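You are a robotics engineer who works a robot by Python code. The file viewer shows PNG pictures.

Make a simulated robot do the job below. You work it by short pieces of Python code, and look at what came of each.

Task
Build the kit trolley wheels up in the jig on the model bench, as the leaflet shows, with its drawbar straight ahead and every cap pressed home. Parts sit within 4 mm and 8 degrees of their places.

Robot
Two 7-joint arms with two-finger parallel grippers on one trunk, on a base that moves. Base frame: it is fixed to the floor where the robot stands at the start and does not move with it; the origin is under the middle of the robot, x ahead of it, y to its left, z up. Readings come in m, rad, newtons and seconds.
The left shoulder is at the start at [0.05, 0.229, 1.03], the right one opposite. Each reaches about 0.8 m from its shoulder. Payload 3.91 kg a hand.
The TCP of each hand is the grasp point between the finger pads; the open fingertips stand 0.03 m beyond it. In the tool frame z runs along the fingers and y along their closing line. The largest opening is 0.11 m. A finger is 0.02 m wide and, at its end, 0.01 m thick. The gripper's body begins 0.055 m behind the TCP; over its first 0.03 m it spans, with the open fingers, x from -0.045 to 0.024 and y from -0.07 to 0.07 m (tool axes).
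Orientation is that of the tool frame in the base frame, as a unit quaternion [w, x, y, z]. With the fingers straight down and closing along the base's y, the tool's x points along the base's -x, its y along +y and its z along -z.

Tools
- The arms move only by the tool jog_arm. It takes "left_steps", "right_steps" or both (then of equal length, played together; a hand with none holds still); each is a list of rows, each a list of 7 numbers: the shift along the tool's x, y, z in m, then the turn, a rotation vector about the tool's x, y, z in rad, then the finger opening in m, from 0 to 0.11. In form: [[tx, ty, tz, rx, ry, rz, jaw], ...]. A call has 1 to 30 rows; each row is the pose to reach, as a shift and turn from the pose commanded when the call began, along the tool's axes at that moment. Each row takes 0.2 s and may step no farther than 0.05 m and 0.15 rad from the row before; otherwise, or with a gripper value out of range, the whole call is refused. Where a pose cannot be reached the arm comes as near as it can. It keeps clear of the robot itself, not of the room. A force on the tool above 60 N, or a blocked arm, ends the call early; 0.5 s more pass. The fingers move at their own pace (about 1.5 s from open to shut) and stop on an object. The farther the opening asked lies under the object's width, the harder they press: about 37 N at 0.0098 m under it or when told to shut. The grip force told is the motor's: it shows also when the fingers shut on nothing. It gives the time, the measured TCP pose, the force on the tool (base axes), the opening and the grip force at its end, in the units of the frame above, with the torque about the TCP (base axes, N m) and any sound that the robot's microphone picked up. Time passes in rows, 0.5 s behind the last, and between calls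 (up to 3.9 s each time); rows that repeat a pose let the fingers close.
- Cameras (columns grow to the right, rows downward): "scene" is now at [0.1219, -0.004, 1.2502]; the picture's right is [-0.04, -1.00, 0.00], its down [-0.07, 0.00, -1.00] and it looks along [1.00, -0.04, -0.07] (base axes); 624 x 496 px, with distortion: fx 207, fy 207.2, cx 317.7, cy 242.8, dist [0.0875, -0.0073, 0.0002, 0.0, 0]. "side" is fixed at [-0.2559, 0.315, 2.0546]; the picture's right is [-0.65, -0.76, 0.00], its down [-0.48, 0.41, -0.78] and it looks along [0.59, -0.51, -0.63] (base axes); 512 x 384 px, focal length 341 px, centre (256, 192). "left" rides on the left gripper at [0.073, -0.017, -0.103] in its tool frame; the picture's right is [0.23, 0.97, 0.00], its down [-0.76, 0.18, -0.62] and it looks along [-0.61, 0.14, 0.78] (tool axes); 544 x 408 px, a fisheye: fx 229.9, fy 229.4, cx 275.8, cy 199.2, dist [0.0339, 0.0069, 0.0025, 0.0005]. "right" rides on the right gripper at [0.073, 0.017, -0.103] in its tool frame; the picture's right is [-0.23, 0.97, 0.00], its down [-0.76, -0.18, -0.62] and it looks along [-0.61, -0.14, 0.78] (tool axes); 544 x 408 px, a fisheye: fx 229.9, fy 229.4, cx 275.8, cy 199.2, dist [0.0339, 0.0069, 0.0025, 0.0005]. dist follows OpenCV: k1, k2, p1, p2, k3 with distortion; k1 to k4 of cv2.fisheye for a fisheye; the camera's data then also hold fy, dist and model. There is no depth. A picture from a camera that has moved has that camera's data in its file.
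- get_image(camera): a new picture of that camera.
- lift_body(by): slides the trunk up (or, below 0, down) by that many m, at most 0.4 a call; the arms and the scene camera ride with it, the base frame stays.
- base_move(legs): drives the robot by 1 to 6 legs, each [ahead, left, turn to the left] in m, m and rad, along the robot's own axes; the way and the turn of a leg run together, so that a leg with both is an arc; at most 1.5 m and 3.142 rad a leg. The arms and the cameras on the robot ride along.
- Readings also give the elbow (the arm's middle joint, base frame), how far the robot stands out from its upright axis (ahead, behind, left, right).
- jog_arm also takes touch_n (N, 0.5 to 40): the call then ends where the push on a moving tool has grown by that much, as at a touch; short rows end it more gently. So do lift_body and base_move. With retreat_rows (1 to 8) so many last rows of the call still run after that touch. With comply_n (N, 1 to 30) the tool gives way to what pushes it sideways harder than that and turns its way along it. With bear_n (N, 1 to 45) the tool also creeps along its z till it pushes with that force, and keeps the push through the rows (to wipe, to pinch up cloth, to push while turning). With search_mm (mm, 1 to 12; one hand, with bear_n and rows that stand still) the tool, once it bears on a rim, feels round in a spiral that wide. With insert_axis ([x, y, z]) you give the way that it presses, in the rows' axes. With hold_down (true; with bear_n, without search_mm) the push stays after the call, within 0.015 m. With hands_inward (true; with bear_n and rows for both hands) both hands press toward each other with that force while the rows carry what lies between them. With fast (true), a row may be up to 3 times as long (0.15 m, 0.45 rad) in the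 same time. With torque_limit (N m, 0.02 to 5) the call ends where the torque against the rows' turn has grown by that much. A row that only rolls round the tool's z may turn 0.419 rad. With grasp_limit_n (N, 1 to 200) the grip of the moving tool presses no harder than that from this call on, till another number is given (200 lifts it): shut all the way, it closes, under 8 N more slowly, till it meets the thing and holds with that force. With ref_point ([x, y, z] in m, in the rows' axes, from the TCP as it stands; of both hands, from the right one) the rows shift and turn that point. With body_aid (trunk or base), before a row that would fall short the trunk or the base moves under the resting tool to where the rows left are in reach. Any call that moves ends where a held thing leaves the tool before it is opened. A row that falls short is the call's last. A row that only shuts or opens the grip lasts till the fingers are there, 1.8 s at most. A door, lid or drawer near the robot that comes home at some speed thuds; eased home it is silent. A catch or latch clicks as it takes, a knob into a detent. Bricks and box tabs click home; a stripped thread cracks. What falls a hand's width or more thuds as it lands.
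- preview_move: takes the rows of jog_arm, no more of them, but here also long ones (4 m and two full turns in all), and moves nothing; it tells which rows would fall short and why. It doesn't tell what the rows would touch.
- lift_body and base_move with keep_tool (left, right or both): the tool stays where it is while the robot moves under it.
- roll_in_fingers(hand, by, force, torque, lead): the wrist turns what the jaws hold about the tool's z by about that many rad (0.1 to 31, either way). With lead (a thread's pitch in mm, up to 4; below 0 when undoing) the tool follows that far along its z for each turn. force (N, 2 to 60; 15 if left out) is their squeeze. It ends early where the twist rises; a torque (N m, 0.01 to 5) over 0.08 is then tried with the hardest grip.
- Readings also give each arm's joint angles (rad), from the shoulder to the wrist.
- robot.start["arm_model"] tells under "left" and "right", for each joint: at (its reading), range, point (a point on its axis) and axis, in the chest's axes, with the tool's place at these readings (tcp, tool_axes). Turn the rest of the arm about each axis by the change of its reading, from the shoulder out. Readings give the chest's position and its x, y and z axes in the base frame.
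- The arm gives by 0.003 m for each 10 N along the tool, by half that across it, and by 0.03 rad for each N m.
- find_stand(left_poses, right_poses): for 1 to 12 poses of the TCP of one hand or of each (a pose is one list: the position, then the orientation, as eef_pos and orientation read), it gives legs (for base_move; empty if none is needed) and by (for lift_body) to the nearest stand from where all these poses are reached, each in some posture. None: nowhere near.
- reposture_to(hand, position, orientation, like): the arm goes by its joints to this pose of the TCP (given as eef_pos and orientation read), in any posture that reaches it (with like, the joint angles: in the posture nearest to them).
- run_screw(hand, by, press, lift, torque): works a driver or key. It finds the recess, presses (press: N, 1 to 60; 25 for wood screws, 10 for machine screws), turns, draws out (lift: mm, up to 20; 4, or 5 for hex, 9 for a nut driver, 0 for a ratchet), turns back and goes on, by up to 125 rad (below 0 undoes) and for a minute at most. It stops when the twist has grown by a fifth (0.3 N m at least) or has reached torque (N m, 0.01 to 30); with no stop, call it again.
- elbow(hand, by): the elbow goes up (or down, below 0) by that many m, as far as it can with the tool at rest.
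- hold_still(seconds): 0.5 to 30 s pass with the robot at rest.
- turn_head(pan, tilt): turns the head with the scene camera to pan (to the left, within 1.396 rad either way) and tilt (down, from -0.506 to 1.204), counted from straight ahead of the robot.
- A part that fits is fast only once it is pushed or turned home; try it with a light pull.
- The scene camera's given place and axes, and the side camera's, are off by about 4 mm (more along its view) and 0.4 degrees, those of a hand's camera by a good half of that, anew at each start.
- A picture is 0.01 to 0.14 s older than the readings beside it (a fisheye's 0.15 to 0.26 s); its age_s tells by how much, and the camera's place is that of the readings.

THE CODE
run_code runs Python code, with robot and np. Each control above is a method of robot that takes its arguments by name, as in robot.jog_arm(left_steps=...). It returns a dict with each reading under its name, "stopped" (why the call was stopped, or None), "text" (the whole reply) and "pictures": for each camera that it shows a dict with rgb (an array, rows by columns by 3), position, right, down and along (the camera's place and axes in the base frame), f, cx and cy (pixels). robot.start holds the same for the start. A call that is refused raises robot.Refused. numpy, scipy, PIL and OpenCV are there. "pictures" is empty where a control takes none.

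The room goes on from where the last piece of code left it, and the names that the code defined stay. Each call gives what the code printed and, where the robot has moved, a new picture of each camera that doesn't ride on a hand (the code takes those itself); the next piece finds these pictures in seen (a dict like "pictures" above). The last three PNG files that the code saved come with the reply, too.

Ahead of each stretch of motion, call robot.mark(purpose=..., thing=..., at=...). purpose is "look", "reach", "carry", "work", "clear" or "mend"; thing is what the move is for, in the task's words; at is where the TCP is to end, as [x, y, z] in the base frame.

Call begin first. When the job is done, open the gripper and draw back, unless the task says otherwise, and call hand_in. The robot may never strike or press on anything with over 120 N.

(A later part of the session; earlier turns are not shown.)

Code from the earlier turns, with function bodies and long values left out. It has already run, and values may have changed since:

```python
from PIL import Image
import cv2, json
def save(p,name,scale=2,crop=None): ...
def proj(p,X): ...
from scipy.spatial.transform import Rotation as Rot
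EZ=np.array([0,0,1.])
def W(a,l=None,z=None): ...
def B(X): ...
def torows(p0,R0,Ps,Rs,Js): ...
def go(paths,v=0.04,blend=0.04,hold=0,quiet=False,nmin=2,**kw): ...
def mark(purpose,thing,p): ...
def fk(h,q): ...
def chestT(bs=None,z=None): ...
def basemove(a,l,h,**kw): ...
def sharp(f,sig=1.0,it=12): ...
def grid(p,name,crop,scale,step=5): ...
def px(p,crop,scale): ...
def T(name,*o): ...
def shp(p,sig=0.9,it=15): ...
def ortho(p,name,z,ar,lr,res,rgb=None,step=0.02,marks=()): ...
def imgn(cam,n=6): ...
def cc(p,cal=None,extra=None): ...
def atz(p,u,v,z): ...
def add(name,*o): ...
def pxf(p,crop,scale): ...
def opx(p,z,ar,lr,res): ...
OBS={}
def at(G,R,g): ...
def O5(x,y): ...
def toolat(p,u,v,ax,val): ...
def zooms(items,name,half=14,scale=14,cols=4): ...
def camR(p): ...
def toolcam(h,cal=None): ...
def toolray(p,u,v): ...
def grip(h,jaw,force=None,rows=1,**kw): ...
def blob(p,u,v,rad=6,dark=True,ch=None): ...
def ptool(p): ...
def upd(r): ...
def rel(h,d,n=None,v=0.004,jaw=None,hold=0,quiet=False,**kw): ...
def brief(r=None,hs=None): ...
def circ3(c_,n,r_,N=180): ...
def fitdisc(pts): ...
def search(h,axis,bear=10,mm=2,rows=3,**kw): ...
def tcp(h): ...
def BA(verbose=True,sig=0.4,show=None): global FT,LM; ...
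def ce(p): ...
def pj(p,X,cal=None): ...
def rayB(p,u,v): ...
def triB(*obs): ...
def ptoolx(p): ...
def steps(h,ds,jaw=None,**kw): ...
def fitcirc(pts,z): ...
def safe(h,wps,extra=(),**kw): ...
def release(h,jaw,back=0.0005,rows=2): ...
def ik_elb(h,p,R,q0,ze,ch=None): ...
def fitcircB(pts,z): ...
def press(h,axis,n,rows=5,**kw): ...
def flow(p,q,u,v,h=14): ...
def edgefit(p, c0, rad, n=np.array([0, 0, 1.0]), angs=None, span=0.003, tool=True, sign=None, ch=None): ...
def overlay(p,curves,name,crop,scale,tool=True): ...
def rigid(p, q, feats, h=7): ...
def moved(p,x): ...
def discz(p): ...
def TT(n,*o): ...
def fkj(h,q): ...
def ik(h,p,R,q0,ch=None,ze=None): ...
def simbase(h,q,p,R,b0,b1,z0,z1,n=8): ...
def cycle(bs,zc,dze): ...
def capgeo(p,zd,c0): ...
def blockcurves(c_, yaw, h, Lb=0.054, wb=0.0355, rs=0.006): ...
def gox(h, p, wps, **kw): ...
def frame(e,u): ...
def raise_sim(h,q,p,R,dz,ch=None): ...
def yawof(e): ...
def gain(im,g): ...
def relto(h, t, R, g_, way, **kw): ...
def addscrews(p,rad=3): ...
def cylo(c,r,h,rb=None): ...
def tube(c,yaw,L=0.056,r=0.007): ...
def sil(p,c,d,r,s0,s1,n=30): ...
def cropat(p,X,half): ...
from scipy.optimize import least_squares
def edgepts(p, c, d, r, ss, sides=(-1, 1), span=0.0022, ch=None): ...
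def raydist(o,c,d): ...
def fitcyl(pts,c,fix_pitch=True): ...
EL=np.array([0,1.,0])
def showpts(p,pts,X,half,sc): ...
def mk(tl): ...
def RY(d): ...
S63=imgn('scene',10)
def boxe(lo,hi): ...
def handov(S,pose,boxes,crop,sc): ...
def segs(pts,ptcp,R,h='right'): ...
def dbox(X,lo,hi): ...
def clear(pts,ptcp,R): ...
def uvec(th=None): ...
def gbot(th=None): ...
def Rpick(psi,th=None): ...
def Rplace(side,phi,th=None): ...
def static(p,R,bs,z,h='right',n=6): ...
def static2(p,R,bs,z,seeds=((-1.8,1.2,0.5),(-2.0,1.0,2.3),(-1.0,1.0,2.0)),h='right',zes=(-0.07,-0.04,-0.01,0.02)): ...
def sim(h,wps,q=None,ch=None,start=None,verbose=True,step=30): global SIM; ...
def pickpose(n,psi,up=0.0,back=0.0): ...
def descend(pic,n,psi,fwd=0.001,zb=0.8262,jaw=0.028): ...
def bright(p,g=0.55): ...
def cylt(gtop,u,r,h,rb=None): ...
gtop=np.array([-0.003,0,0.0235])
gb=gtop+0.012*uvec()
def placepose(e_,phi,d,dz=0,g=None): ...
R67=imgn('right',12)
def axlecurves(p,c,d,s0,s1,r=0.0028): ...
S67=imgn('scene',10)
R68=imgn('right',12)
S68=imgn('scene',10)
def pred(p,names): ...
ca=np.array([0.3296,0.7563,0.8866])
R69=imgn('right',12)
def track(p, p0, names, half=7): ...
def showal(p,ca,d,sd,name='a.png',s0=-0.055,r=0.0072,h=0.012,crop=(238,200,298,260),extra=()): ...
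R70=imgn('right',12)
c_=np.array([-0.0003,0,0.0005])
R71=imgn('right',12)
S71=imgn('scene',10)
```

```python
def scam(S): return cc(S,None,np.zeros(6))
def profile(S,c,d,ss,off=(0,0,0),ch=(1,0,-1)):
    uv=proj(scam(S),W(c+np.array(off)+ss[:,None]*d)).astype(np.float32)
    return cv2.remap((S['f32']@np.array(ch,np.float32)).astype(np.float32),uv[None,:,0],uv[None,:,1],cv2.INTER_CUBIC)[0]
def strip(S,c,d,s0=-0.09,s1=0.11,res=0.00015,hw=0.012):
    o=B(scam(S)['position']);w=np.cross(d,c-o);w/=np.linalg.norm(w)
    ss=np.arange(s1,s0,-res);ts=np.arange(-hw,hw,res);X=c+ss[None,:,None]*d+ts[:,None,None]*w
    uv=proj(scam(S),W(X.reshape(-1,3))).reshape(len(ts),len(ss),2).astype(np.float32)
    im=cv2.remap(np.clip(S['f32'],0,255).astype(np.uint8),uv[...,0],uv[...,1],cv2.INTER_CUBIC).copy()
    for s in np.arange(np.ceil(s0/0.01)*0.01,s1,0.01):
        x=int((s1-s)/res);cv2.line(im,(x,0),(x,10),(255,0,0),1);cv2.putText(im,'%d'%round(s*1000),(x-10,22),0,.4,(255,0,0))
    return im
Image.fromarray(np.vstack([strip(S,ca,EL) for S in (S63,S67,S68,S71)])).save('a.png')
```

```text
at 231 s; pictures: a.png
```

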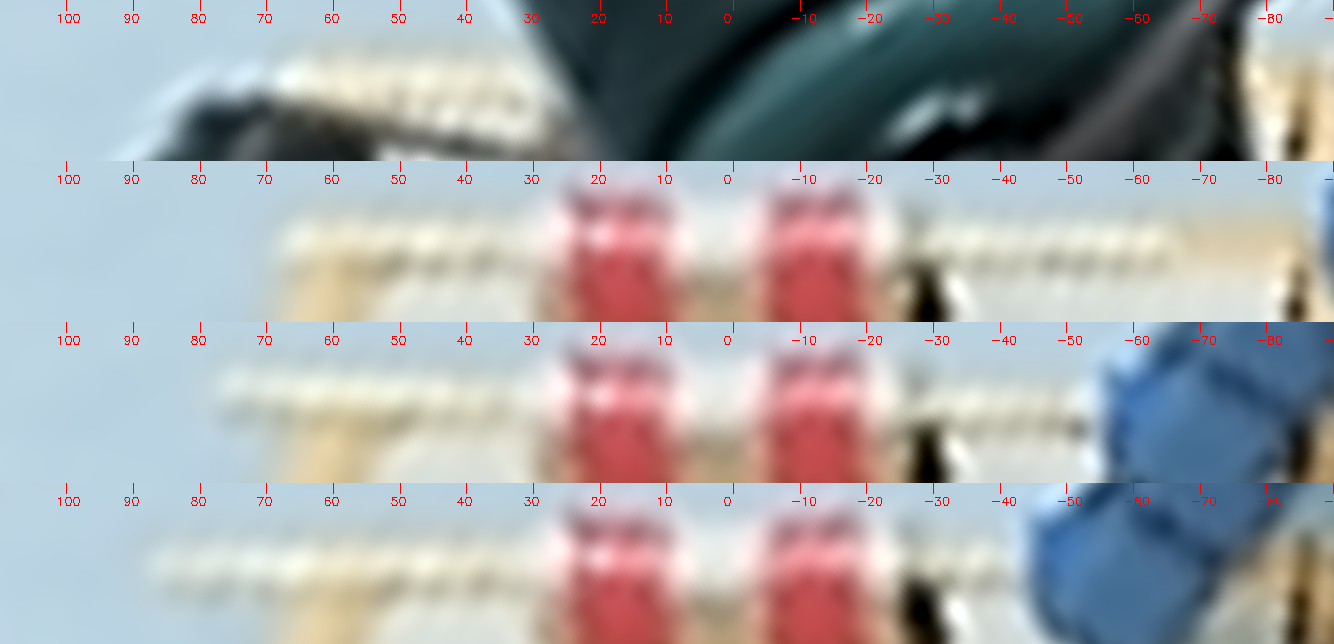

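```python
def sceneov(S,curves,crop,sc):
    im=cv2.resize(np.clip(S['f32'],0,255).astype(np.uint8)[crop[1]:crop[3],crop[0]:crop[2]],None,fx=sc,fy=sc,interpolation=cv2.INTER_LANCZOS4).copy()
    for X in curves:
        for q_ in (proj(scam(S),W(X))-crop[:2]+.5)*sc-.5: cv2.circle(im,tuple(int(round(x)) for x in q_),1,(255,0,255),-1)
    return im
ims=[]
for S,p in ((S67,R67),(S71,R71)):
    t,R=ptoolx(p)
    cur=[t+X@R.T for X in cylt(gtop,uvec(),0.0073,0.012)]+[t+boxe((-0.01,0.007,-0.02),(0.01,0.016,0.03))@R.T]+tube(ca+[0,0.0007,0.0005],0,r=0.0066)+[circ3(LM[n],EZ,0.003,12) for n in ('sBR','sBL')]
    ims.append(np.vstack([sceneov(S,[],(400,272,455,308),16),sceneov(S,cur,(400,272,455,308),16)]))
Image.fromarray(np.hstack(ims)).save('a.png')
```

```text
at 231 s; pictures: a.png
```

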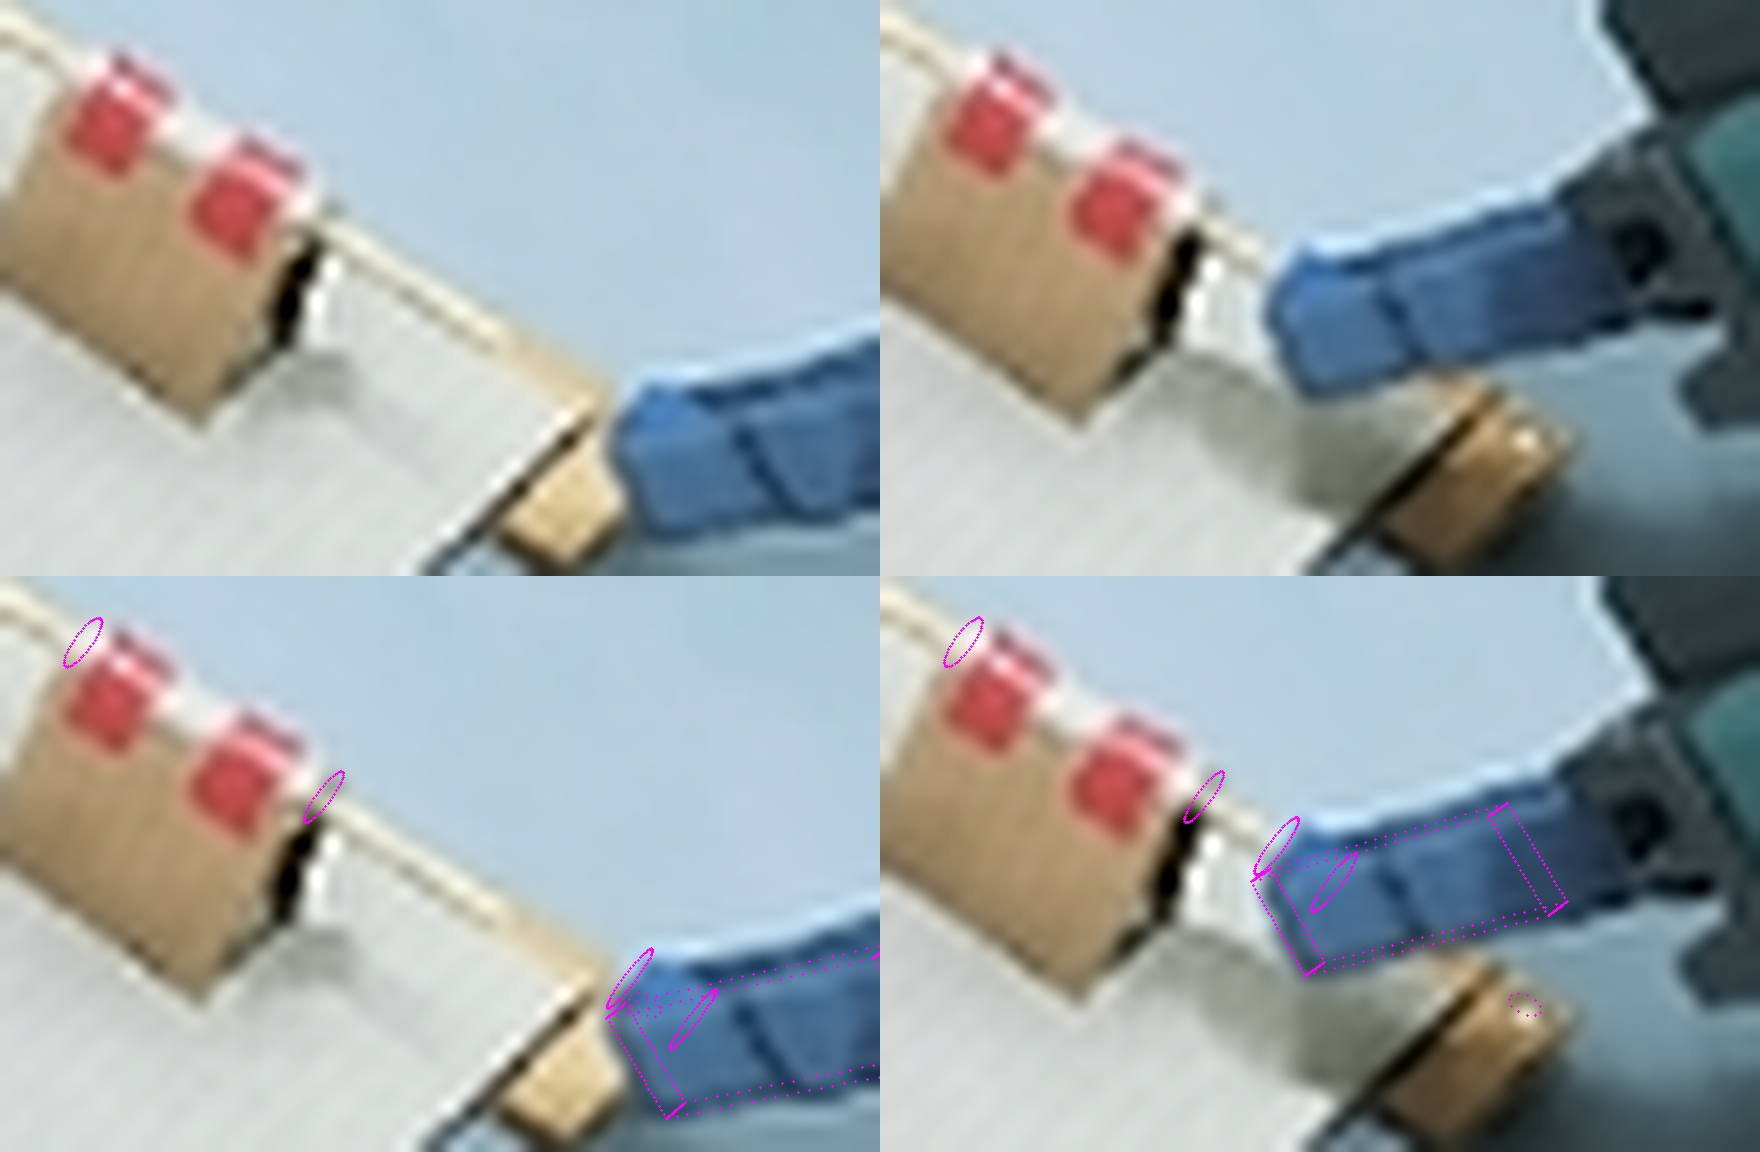

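```python
def lefttip(S,c,d,s0=0.05,s1=0.115):
    ss=np.arange(s0,s1,0.0002);o=B(scam(S)['position']);w=np.cross(d,c-o);w/=np.linalg.norm(w)
    pr=np.mean([profile(S,c,d,ss,off=k*w) for k in np.linspace(-0.003,0.003,7)],0);bg=np.median(pr[-20:]);i=np.where(pr>bg+0.5*(np.percentile(pr[pr>bg+8],40)-bg))[0].max();return ss[i]
print([round(lefttip(S,ca,EL),4) for S in (S67,S68,S71)])
LMS=['sBR','sFR','pBR2','pFR2']
def micro(d,ref,n=1,show=True):
    steps('right',[np.array(d)*(i+1)/n for i in range(n)])
    p=imgn('right',12);track(p,ref,LMS);BA(verbose=False);t,R=ptoolx(p);print('lead',t+R@gb);return p
add('sFR',pxf(R71,(20,140),3)(*((np.array([543,407])-pj(R71,LM['sFR'])[0]-[20,140]+.5)*3-.5)));OBS['sFR'].pop()
R72=micro([0.0014,-0.0005,-0.0012],R71)
showal(R72,ca,EL,1)
```

```text
[np.float64(0.068), np.float64(0.076), np.float64(0.0874)]
t 231.1 
  right [0.3355 0.6853 0.9034] z [-0.211  0.576 -0.79 ] y [-0.966 -0.002  0.257] w 0.014 g 13.7 F [-0.8  0.5  0.1] elb [0.21 0.38 1.21]
sBR 0.94 -1.5 0.3; pBR2 0.99 -1.2 -0.7; pFR2 1.0 -0.7 -1.0; 
lead [0.3301 0.7134 0.8864]
lead [0.3301 0.7134 0.8864] axis [-0.0005  1.      0.0046] reading [0.3309 0.7133 0.8865]
at 231 s; pictures: scene, side, a.png
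```

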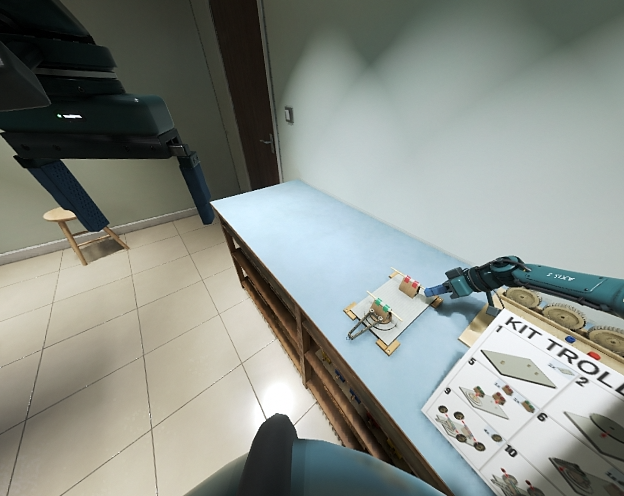

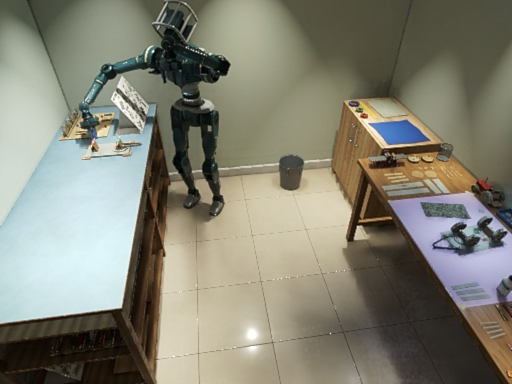

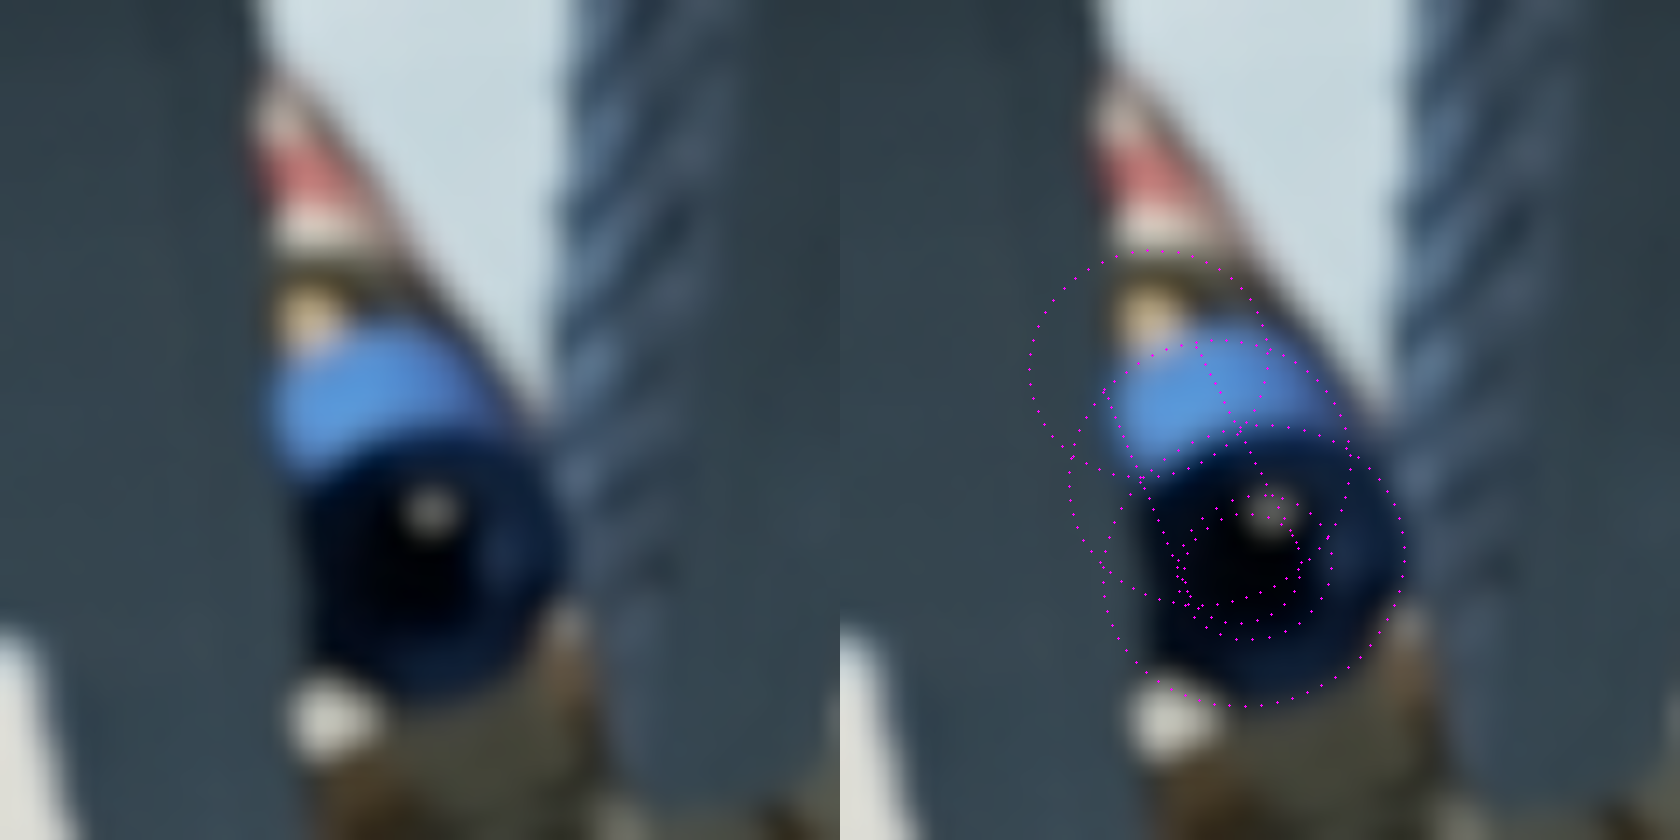

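```python
S72=imgn('scene',16)
R73=micro([-0.0003,0.003,0.0],R72,n=2);S73=imgn('scene',16)
showal(R73,ca,EL,1)
print([round(lefttip(S,ca,EL),4) for S in (S71,S72,S73)])
Image.fromarray(np.vstack([strip(S,ca,EL) for S in (S71,S72,S73)])).save('b.png')
```

```text
t 231.8 
  right [0.3356 0.6865 0.9035] z [-0.212  0.575 -0.79 ] y [-0.966 -0.003  0.257] w 0.014 g 14.0 F [ 0.1 -0.3  0.6] elb [0.21 0.38 1.21]
sBR 0.97 -1.7 1.3; pBR2 0.99 -1.5 0.0; pFR2 1.0 0.2 -0.3; 
lead [0.3304 0.7155 0.8858]
lead [0.3304 0.7155 0.8858] axis [-0.0015  1.      0.002 ] reading [0.3311 0.7145 0.8866]
[np.float64(0.0874), np.float64(0.0874), np.float64(0.0906)]
at 232 s; pictures: scene, side, a.png, b.png
```

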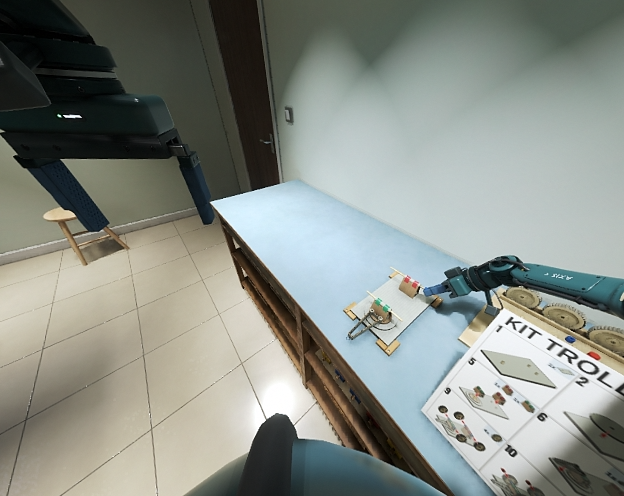

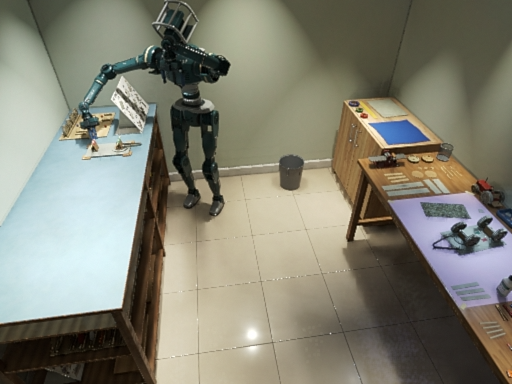

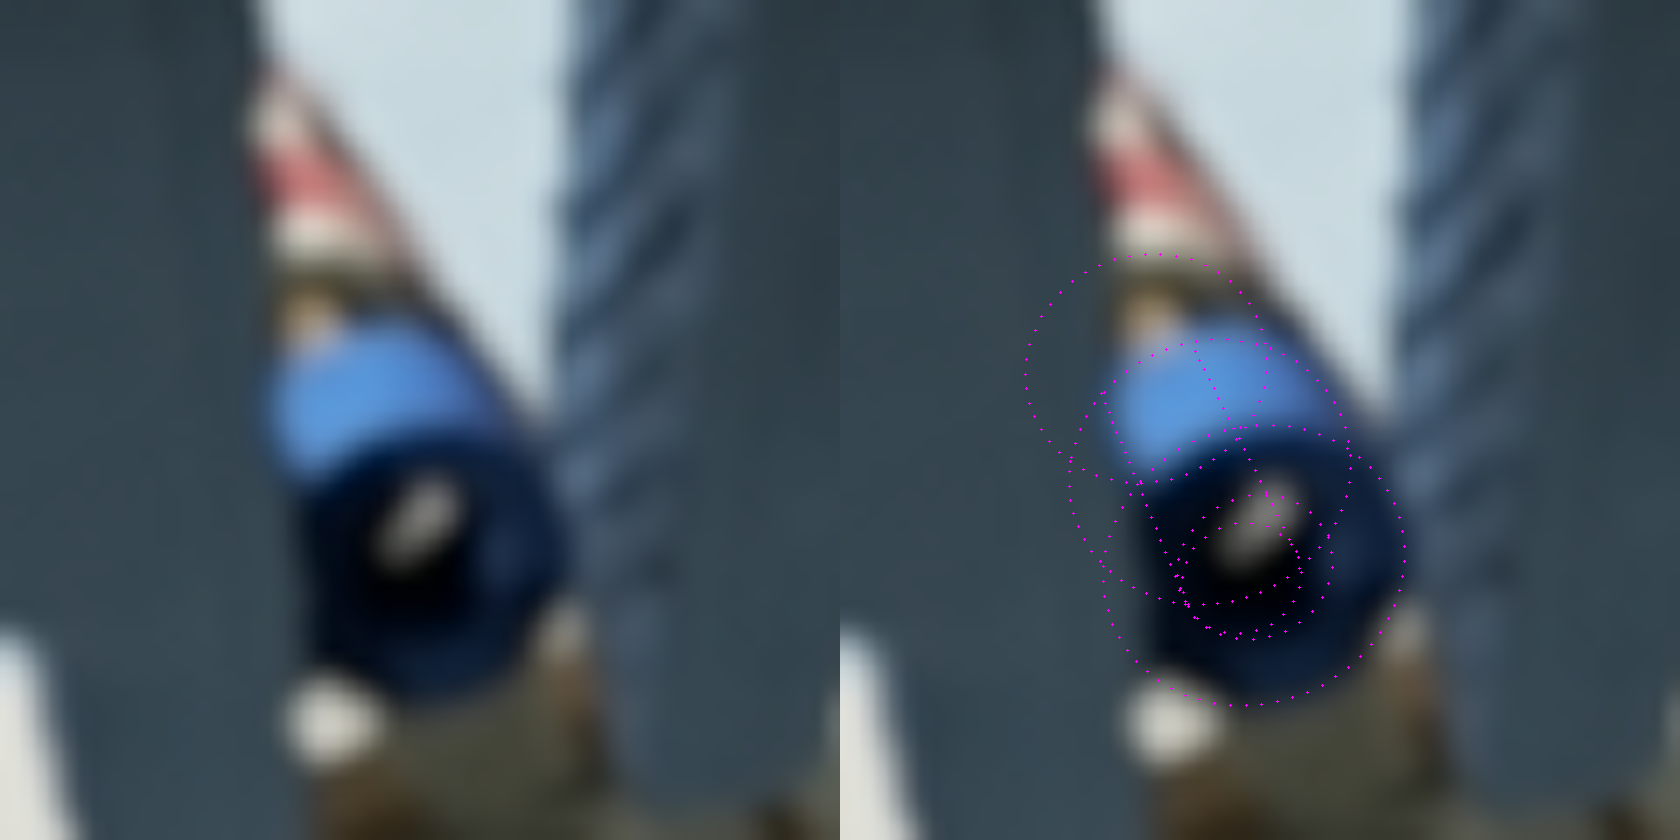

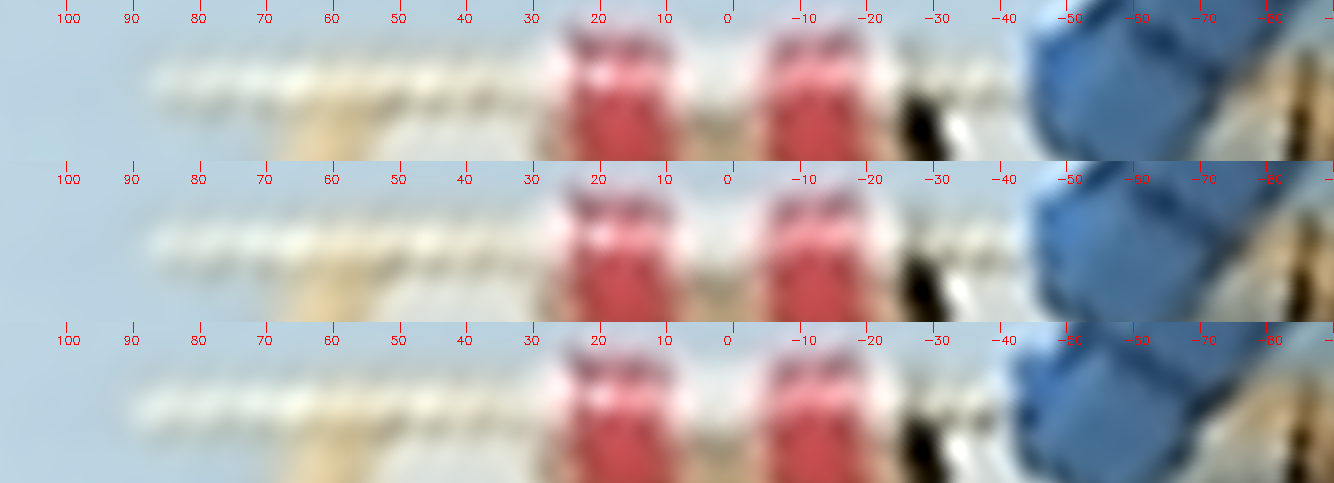

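```python
R74=micro([-0.0010,0.0,0.0009],R73)
showal(R74,ca,EL,1)
```

```text
t 232.2 
  right [0.3339 0.6887 0.9052] z [-0.211  0.575 -0.79 ] y [-0.967 -0.002  0.257] w 0.014 g 14.4 F [-0.6 -0.2  0.3] elb [0.21 0.38 1.21]
sBR 0.98 2.0 2.2; pBR2 1.0 2.2 1.0; pFR2 1.0 1.5 1.3; 
lead [0.3298 0.7158 0.8863]
lead [0.3298 0.7158 0.8863] axis [ 0.0019  1.     -0.0006] reading [0.3293 0.7167 0.8884]
at 232 s; pictures: scene, side, a.png
```

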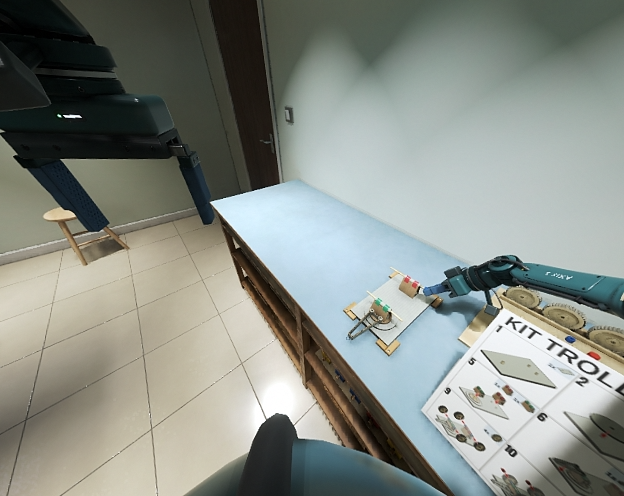

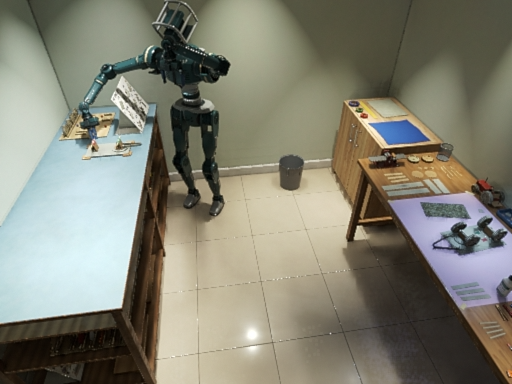

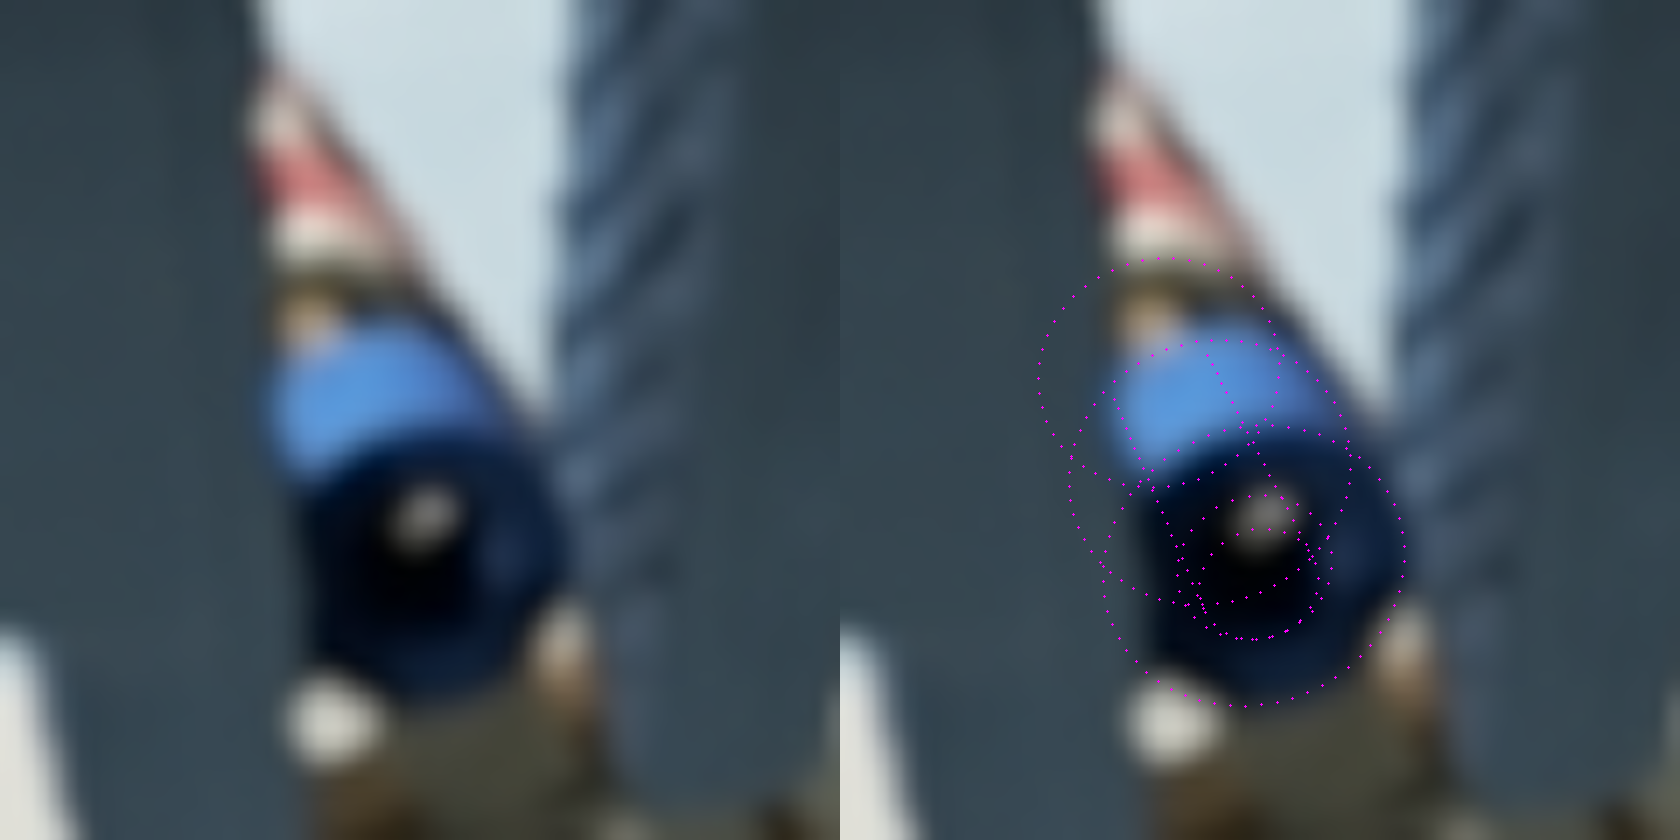

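```python
R75=micro([-0.0008,0.0,0.0002],R74)
Image.fromarray(np.hstack([overlay(bright(p,0.6),[],None,(250,210,286,256),11) for p in (R71,R72,R73,R74,R75)])).save('a.png')
```

```text
t 232.9 
  right [0.3332 0.6874 0.9042] z [-0.212  0.575 -0.79 ] y [-0.966 -0.003  0.257] w 0.014 g 14.4 F [ 1.2 -0.4 -0.8] elb [0.21 0.38 1.21]
sBR 0.88 0.0 -1.3; pBR2 1.0 0.2 -2.0; pFR2 1.0 0.7 -1.5; 
lead [0.3281 0.7158 0.8881]
at 233 s; pictures: scene, side, a.png
```

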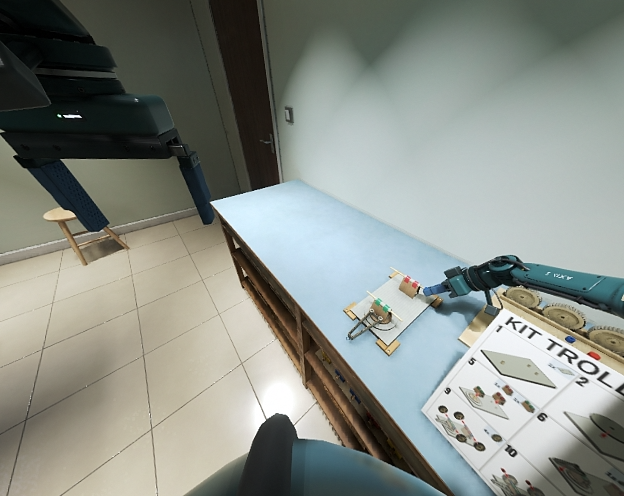

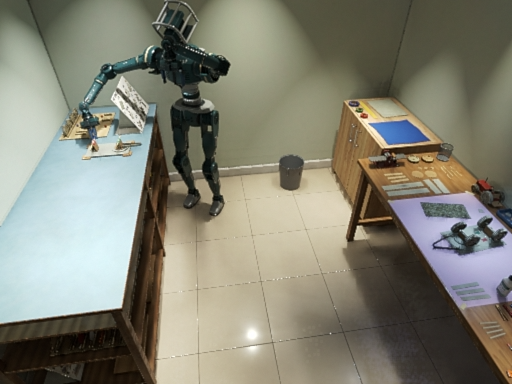

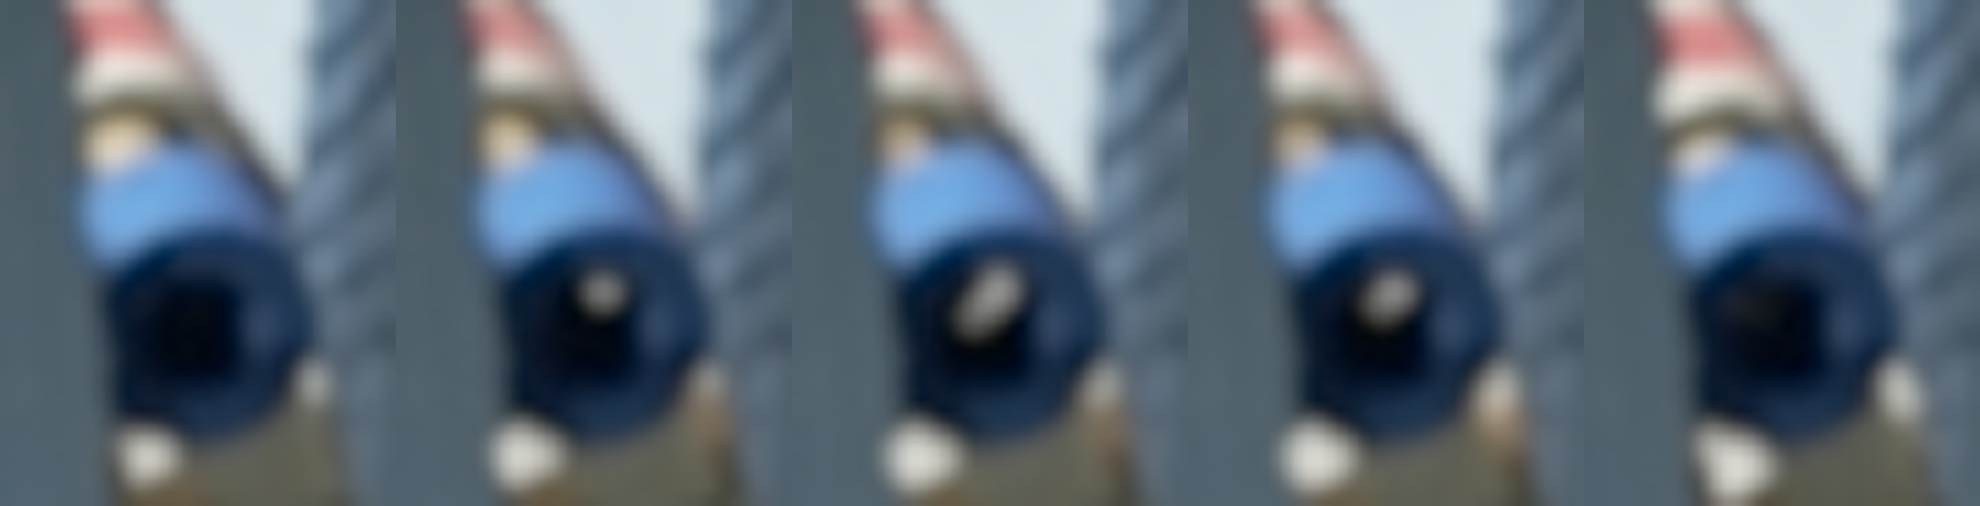

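```python
def g8(p): return np.clip(p['f32'].mean(2),0,255).astype(np.uint8)
def lk(p0,p1,pts,win=17):
    a=cv2.resize(g8(p0),None,fx=2,fy=2,interpolation=cv2.INTER_CUBIC);b_=cv2.resize(g8(p1),None,fx=2,fy=2,interpolation=cv2.INTER_CUBIC)
    P=(np.array(pts,np.float32)*2+0.5).reshape(-1,1,2)
    Q,ok,er=cv2.calcOpticalFlowPyrLK(a,b_,P,None,winSize=(win,win),maxLevel=3,criteria=(3,50,0.001))
    P2,ok2,_=cv2.calcOpticalFlowPyrLK(b_,a,Q,None,winSize=(win,win),maxLevel=3,criteria=(3,50,0.001))
    return (Q.reshape(-1,2)-0.5)/2,(ok.ravel()*ok2.ravel()>0)&(np.linalg.norm((P2-P).reshape(-1,2),axis=1)<0.3)
def tdir(p,uv): return np.array([toolray(p,u,v)[1]/np.linalg.norm(toolray(p,u,v)[1]) for u,v in uv])
p0=R72;f=pxf(p0,(20,140),3)
m=np.zeros((408,544),np.uint8);poly=np.array([f(*xy)[1:] for xy in((15,400),(150,260),(240,240),(260,330),(150,430),(15,480))]).astype(np.int32);cv2.fillPoly(m,[poly],1)
far=cv2.goodFeaturesToTrack(g8(p0),40,0.03,4,mask=m).reshape(-1,2)
t0,R0_=ptoolx(p0);tc=toolcam('right')['position']
near=[OBS[n][[id(o[0]) for o in OBS[n]].index(id(p0))][1:] for n in('sBR','pBR2','pFR2')];X=[LM[n] for n in('sBR','pBR2','pFR2')]
# more near points: corners on the plate plane and the socket
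m=np.zeros((408,544),np.uint8);poly=np.array([f(*xy)[1:] for xy in((900,470),(1040,330),(1170,430),(960,570))]).astype(np.int32);cv2.fillPoly(m,[poly],1)
for u,v in cv2.goodFeaturesToTrack(g8(p0),6,0.1,6,mask=m).reshape(-1,2): near.append((u,v));X.append(atz(p0,u,v,0.826))
for xy,z in (((740,432),0.831),((835,378),0.831)): o=f(*xy);near.append(o[1:]);X.append(atz(*o,z))
X=np.array(X);Xf=np.array([t0+R0_@(tc+2.2*d) for d in tdir(p0,far)])
for nm in ('R71','R72','R73','R74','R75'):
    p=globals()[nm];qf,okf=lk(p0,p,far);qn,okn=lk(p0,p,near)
    def res(x):
        R=R0_@Rot.from_rotvec(x[3:]).as_matrix();t=t0+x[:3];cam=toolcam('right')
        return np.r_[(proj(cam,(Xf[okf]-t)@R)-qf[okf]).ravel()*0.5,(proj(cam,(X[okn]-t)@R)-qn[okn]).ravel()]
    s=least_squares(res,np.zeros(6),loss='soft_l1',f_scale=0.15,x_scale=1e-3);x=s.x;R=R0_@Rot.from_rotvec(x[3:]).as_matrix()
    print(nm,okf.sum(),okn.sum(),'lead',((t0+x[:3]+R@gb)*1000).round(2),'rot(bench) mrad',(R0_@x[3:]*1000).round(1),'rms',s.fun.std().round(2))
```

```text
R71 29 9 lead [328.43 712.86 887.44] rot(bench) mrad [ 0.3 -0.3  0.6] rms 0.38
R72 34 11 lead [330.09 713.41 886.33] rot(bench) mrad [-0.2  0.2 -0. ] rms 0.03
R73 33 11 lead [330.37 715.56 885.69] rot(bench) mrad [-1.  1.  1.] rms 0.21
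R74 30 11 lead [330.34 715.95 885.74] rot(bench) mrad [-0.1  0.1  0.8] rms 0.23
R75 30 11 lead [328.6  716.57 887.39] rot(bench) mrad [-1.7  0.3  0.2] rms 0.22
at 233 s; pictures: none, as the robot has not moved
```

```python
R76=imgn('right',12)
print([(k,v) for k,v in R76.items() if k not in('rgb','f32','sh','tcp')])
print([globals()[n].get('age_s') for n in ('R71','R72','R73','R74','R75')])
def relpose(p,p0=p0,far=far,near=near,X=X,Xf=Xf,t0=t0,R0_=R0_):
    qf,okf=lk(p0,p,far);qn,okn=lk(p0,p,near);cam=toolcam('right')
    def res(x):
        R=R0_@Rot.from_rotvec(x[3:]).as_matrix();t=t0+x[:3]
        return np.r_[(proj(cam,(Xf[okf]-t)@R)-qf[okf]).ravel()*0.5,(proj(cam,(X[okn]-t)@R)-qn[okn]).ravel()]
    s=least_squares(res,np.zeros(6),loss='soft_l1',f_scale=0.15,x_scale=1e-3);x=s.x;R=R0_@Rot.from_rotvec(x[3:]).as_matrix()
    print(okf.sum(),okn.sum(),'lead',((t0+x[:3]+R@gb)*1000).round(2),'rot mrad',(R0_@x[3:]*1000).round(1),'rms',s.fun.std().round(2));return t0+x[:3],R
relpose(R75);relpose(R76)
```

```text
[('position', array([ 2.049 , -0.2352,  0.9494])), ('right', array([-0.6406, -0.6689,  0.3768])), ('down', array([-0.0017,  0.4921,  0.8705])), ('along', array([-0.7678,  0.5571, -0.3164])), ('f', 229.9), ('cx', 275.8), ('cy', 199.2), ('fy', 229.4), ('dist', array([0.0339, 0.0069, 0.0025, 0.0005])), ('model', 'fisheye'), ('age_s', 0.198), ('sd', np.float32(3.7579916)), ('cam', 'right')]
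[0.189, 0.194, 0.194, 0.198, 0.198]
30 11 lead [328.6  716.57 887.39] rot mrad [-1.7  0.3  0.2] rms 0.22
29 10 lead [328.63 716.58 887.43] rot mrad [-1.6  0.3  0.2] rms 0.19
at 233 s; pictures: none, as the robot has not moved
```

```python
def micro(d,n=1,hold=3,**kw):
    steps('right',[np.array(d)*(i+1)/n for i in range(n)]+[np.array(d)]*hold,**kw)
    return imgn('right',12)
R77=micro([0.0009,0.0,-0.0006]);relpose(R77)
Image.fromarray(np.hstack([overlay(bright(p,0.6),[],None,(250,210,286,256),11) for p in (R71,R72,R73,R75,R77)])).save('a.png')
S77=imgn('scene',16);print(lefttip(S77,ca,EL))
```

```text
t 233.8 
  right [0.3334 0.6886 0.9049] z [-0.211  0.575 -0.79 ] y [-0.966 -0.002  0.257] w 0.014 g 14.5 F [ 0.  -0.4 -1.1] elb [0.21 0.38 1.21]
33 10 lead [329.57 717.63 887.01] rot mrad [-0.7  0.3  1.1] rms 0.43
0.08959999999999976
at 234 s; pictures: scene, side, a.png
```

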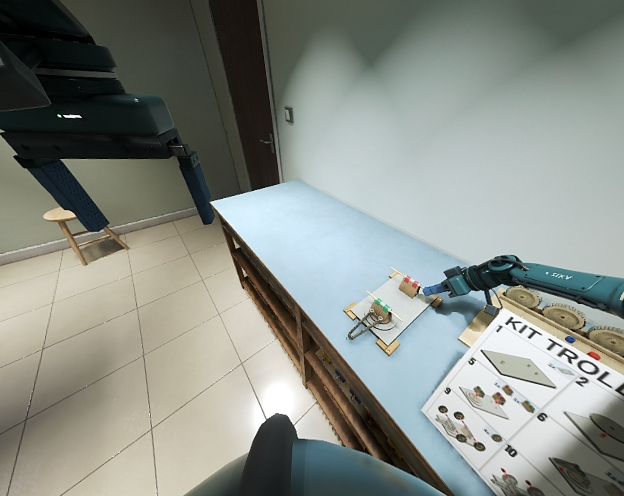

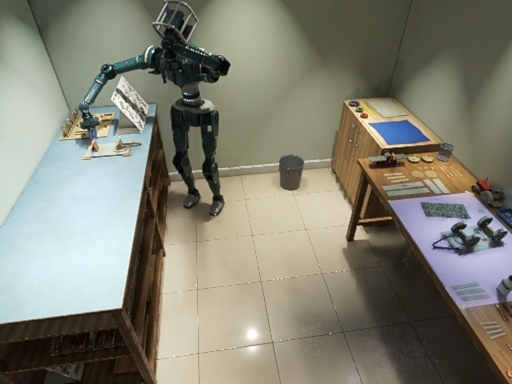

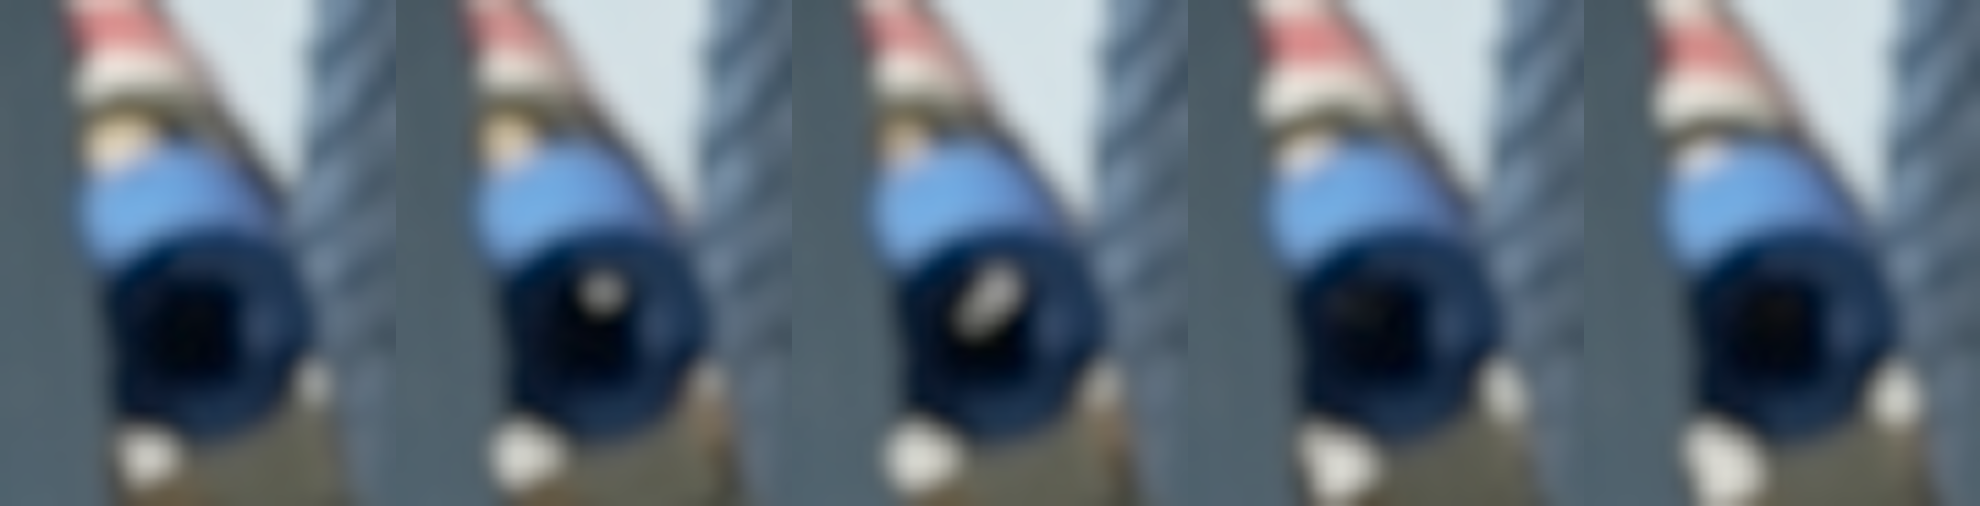

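```python
mark('carry','blue spacer',tcp('right')[0]+[0,0.012,0])
R78=micro([-0.0001,0.005,-0.0001],n=5,hold=2,touch_n=3);relpose(R78)
S78=imgn('scene',16);print(lefttip(S78,ca,EL))
Image.fromarray(np.vstack([strip(S,ca,EL) for S in (S73,S77,S78)])).save('b.png')
Image.fromarray(np.hstack([overlay(bright(p,0.6),[],None,(245,200,291,260),11) for p in (R77,R78)])).save('a.png')
```

```text
t 235.4 
  right [0.3341 0.693  0.904 ] z [-0.212  0.575 -0.79 ] y [-0.966 -0.003  0.257] w 0.014 g 14.0 F [-0.7  0.3 -0.5] elb [0.21 0.39 1.21]
30 6 lead [329.24 721.41 886.08] rot mrad [-0.2 -0.   0.9] rms 0.13
0.09079999999999976
at 235 s; pictures: scene, side, b.png, a.png
```

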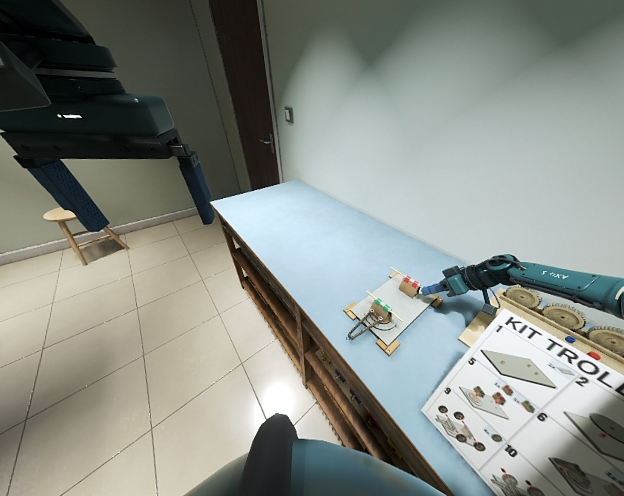

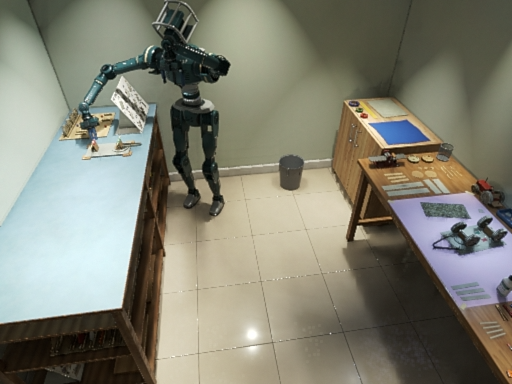

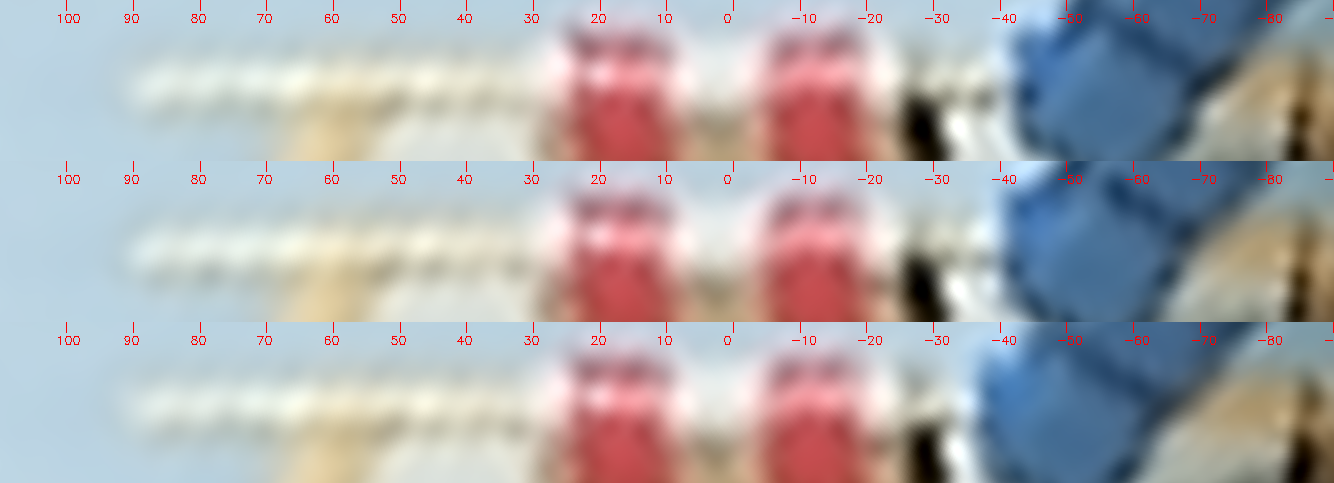

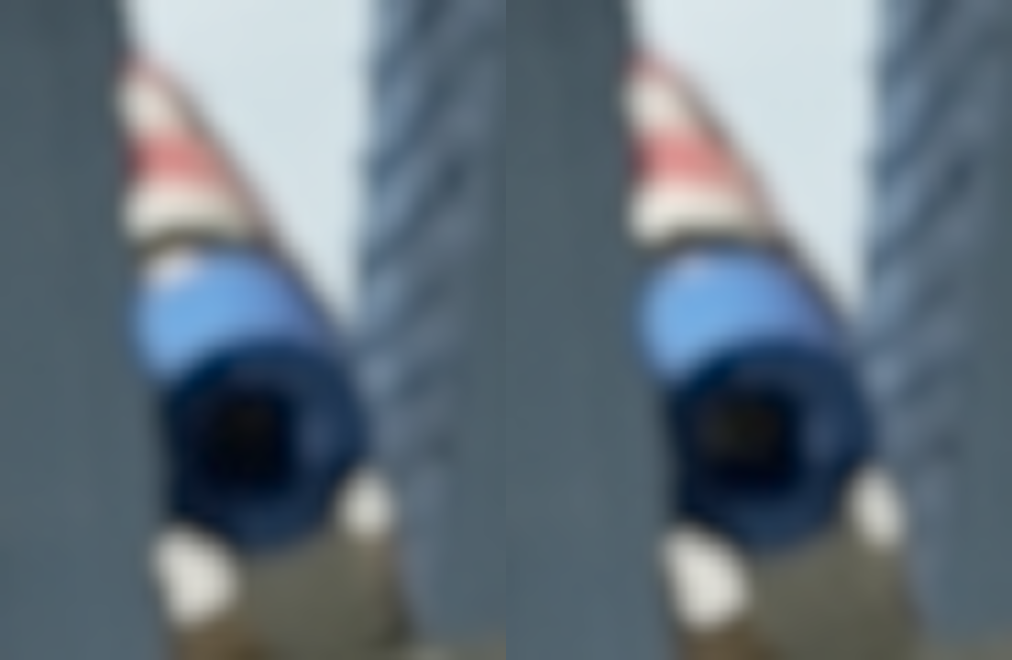

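```python
steps('right',[[0,0.0015*(i+1),0.0002] for i in range(8)],touch_n=2)
R79=imgn('right',12);t,R=tcp('right');print('reading lead',t+R@gb)
S79=imgn('scene',16);print(lefttip(S79,ca,EL))
Image.fromarray(np.vstack([strip(S,ca,EL) for S in (S78,S79)])).save('b.png')
save(R79['sh'][::-1,::-1],'a.png',3,(20,140,524,408))
```

```text
t 237.3 
  right [0.3341 0.7043 0.9042] z [-0.212  0.575 -0.79 ] y [-0.966 -0.003  0.257] w 0.014 g 13.7 F [-1.  -1.4  0.2] elb [0.21 0.39 1.21]
reading lead [0.3295 0.7323 0.8873]
0.09119999999999975
at 237 s; pictures: scene, side, b.png, a.png
```

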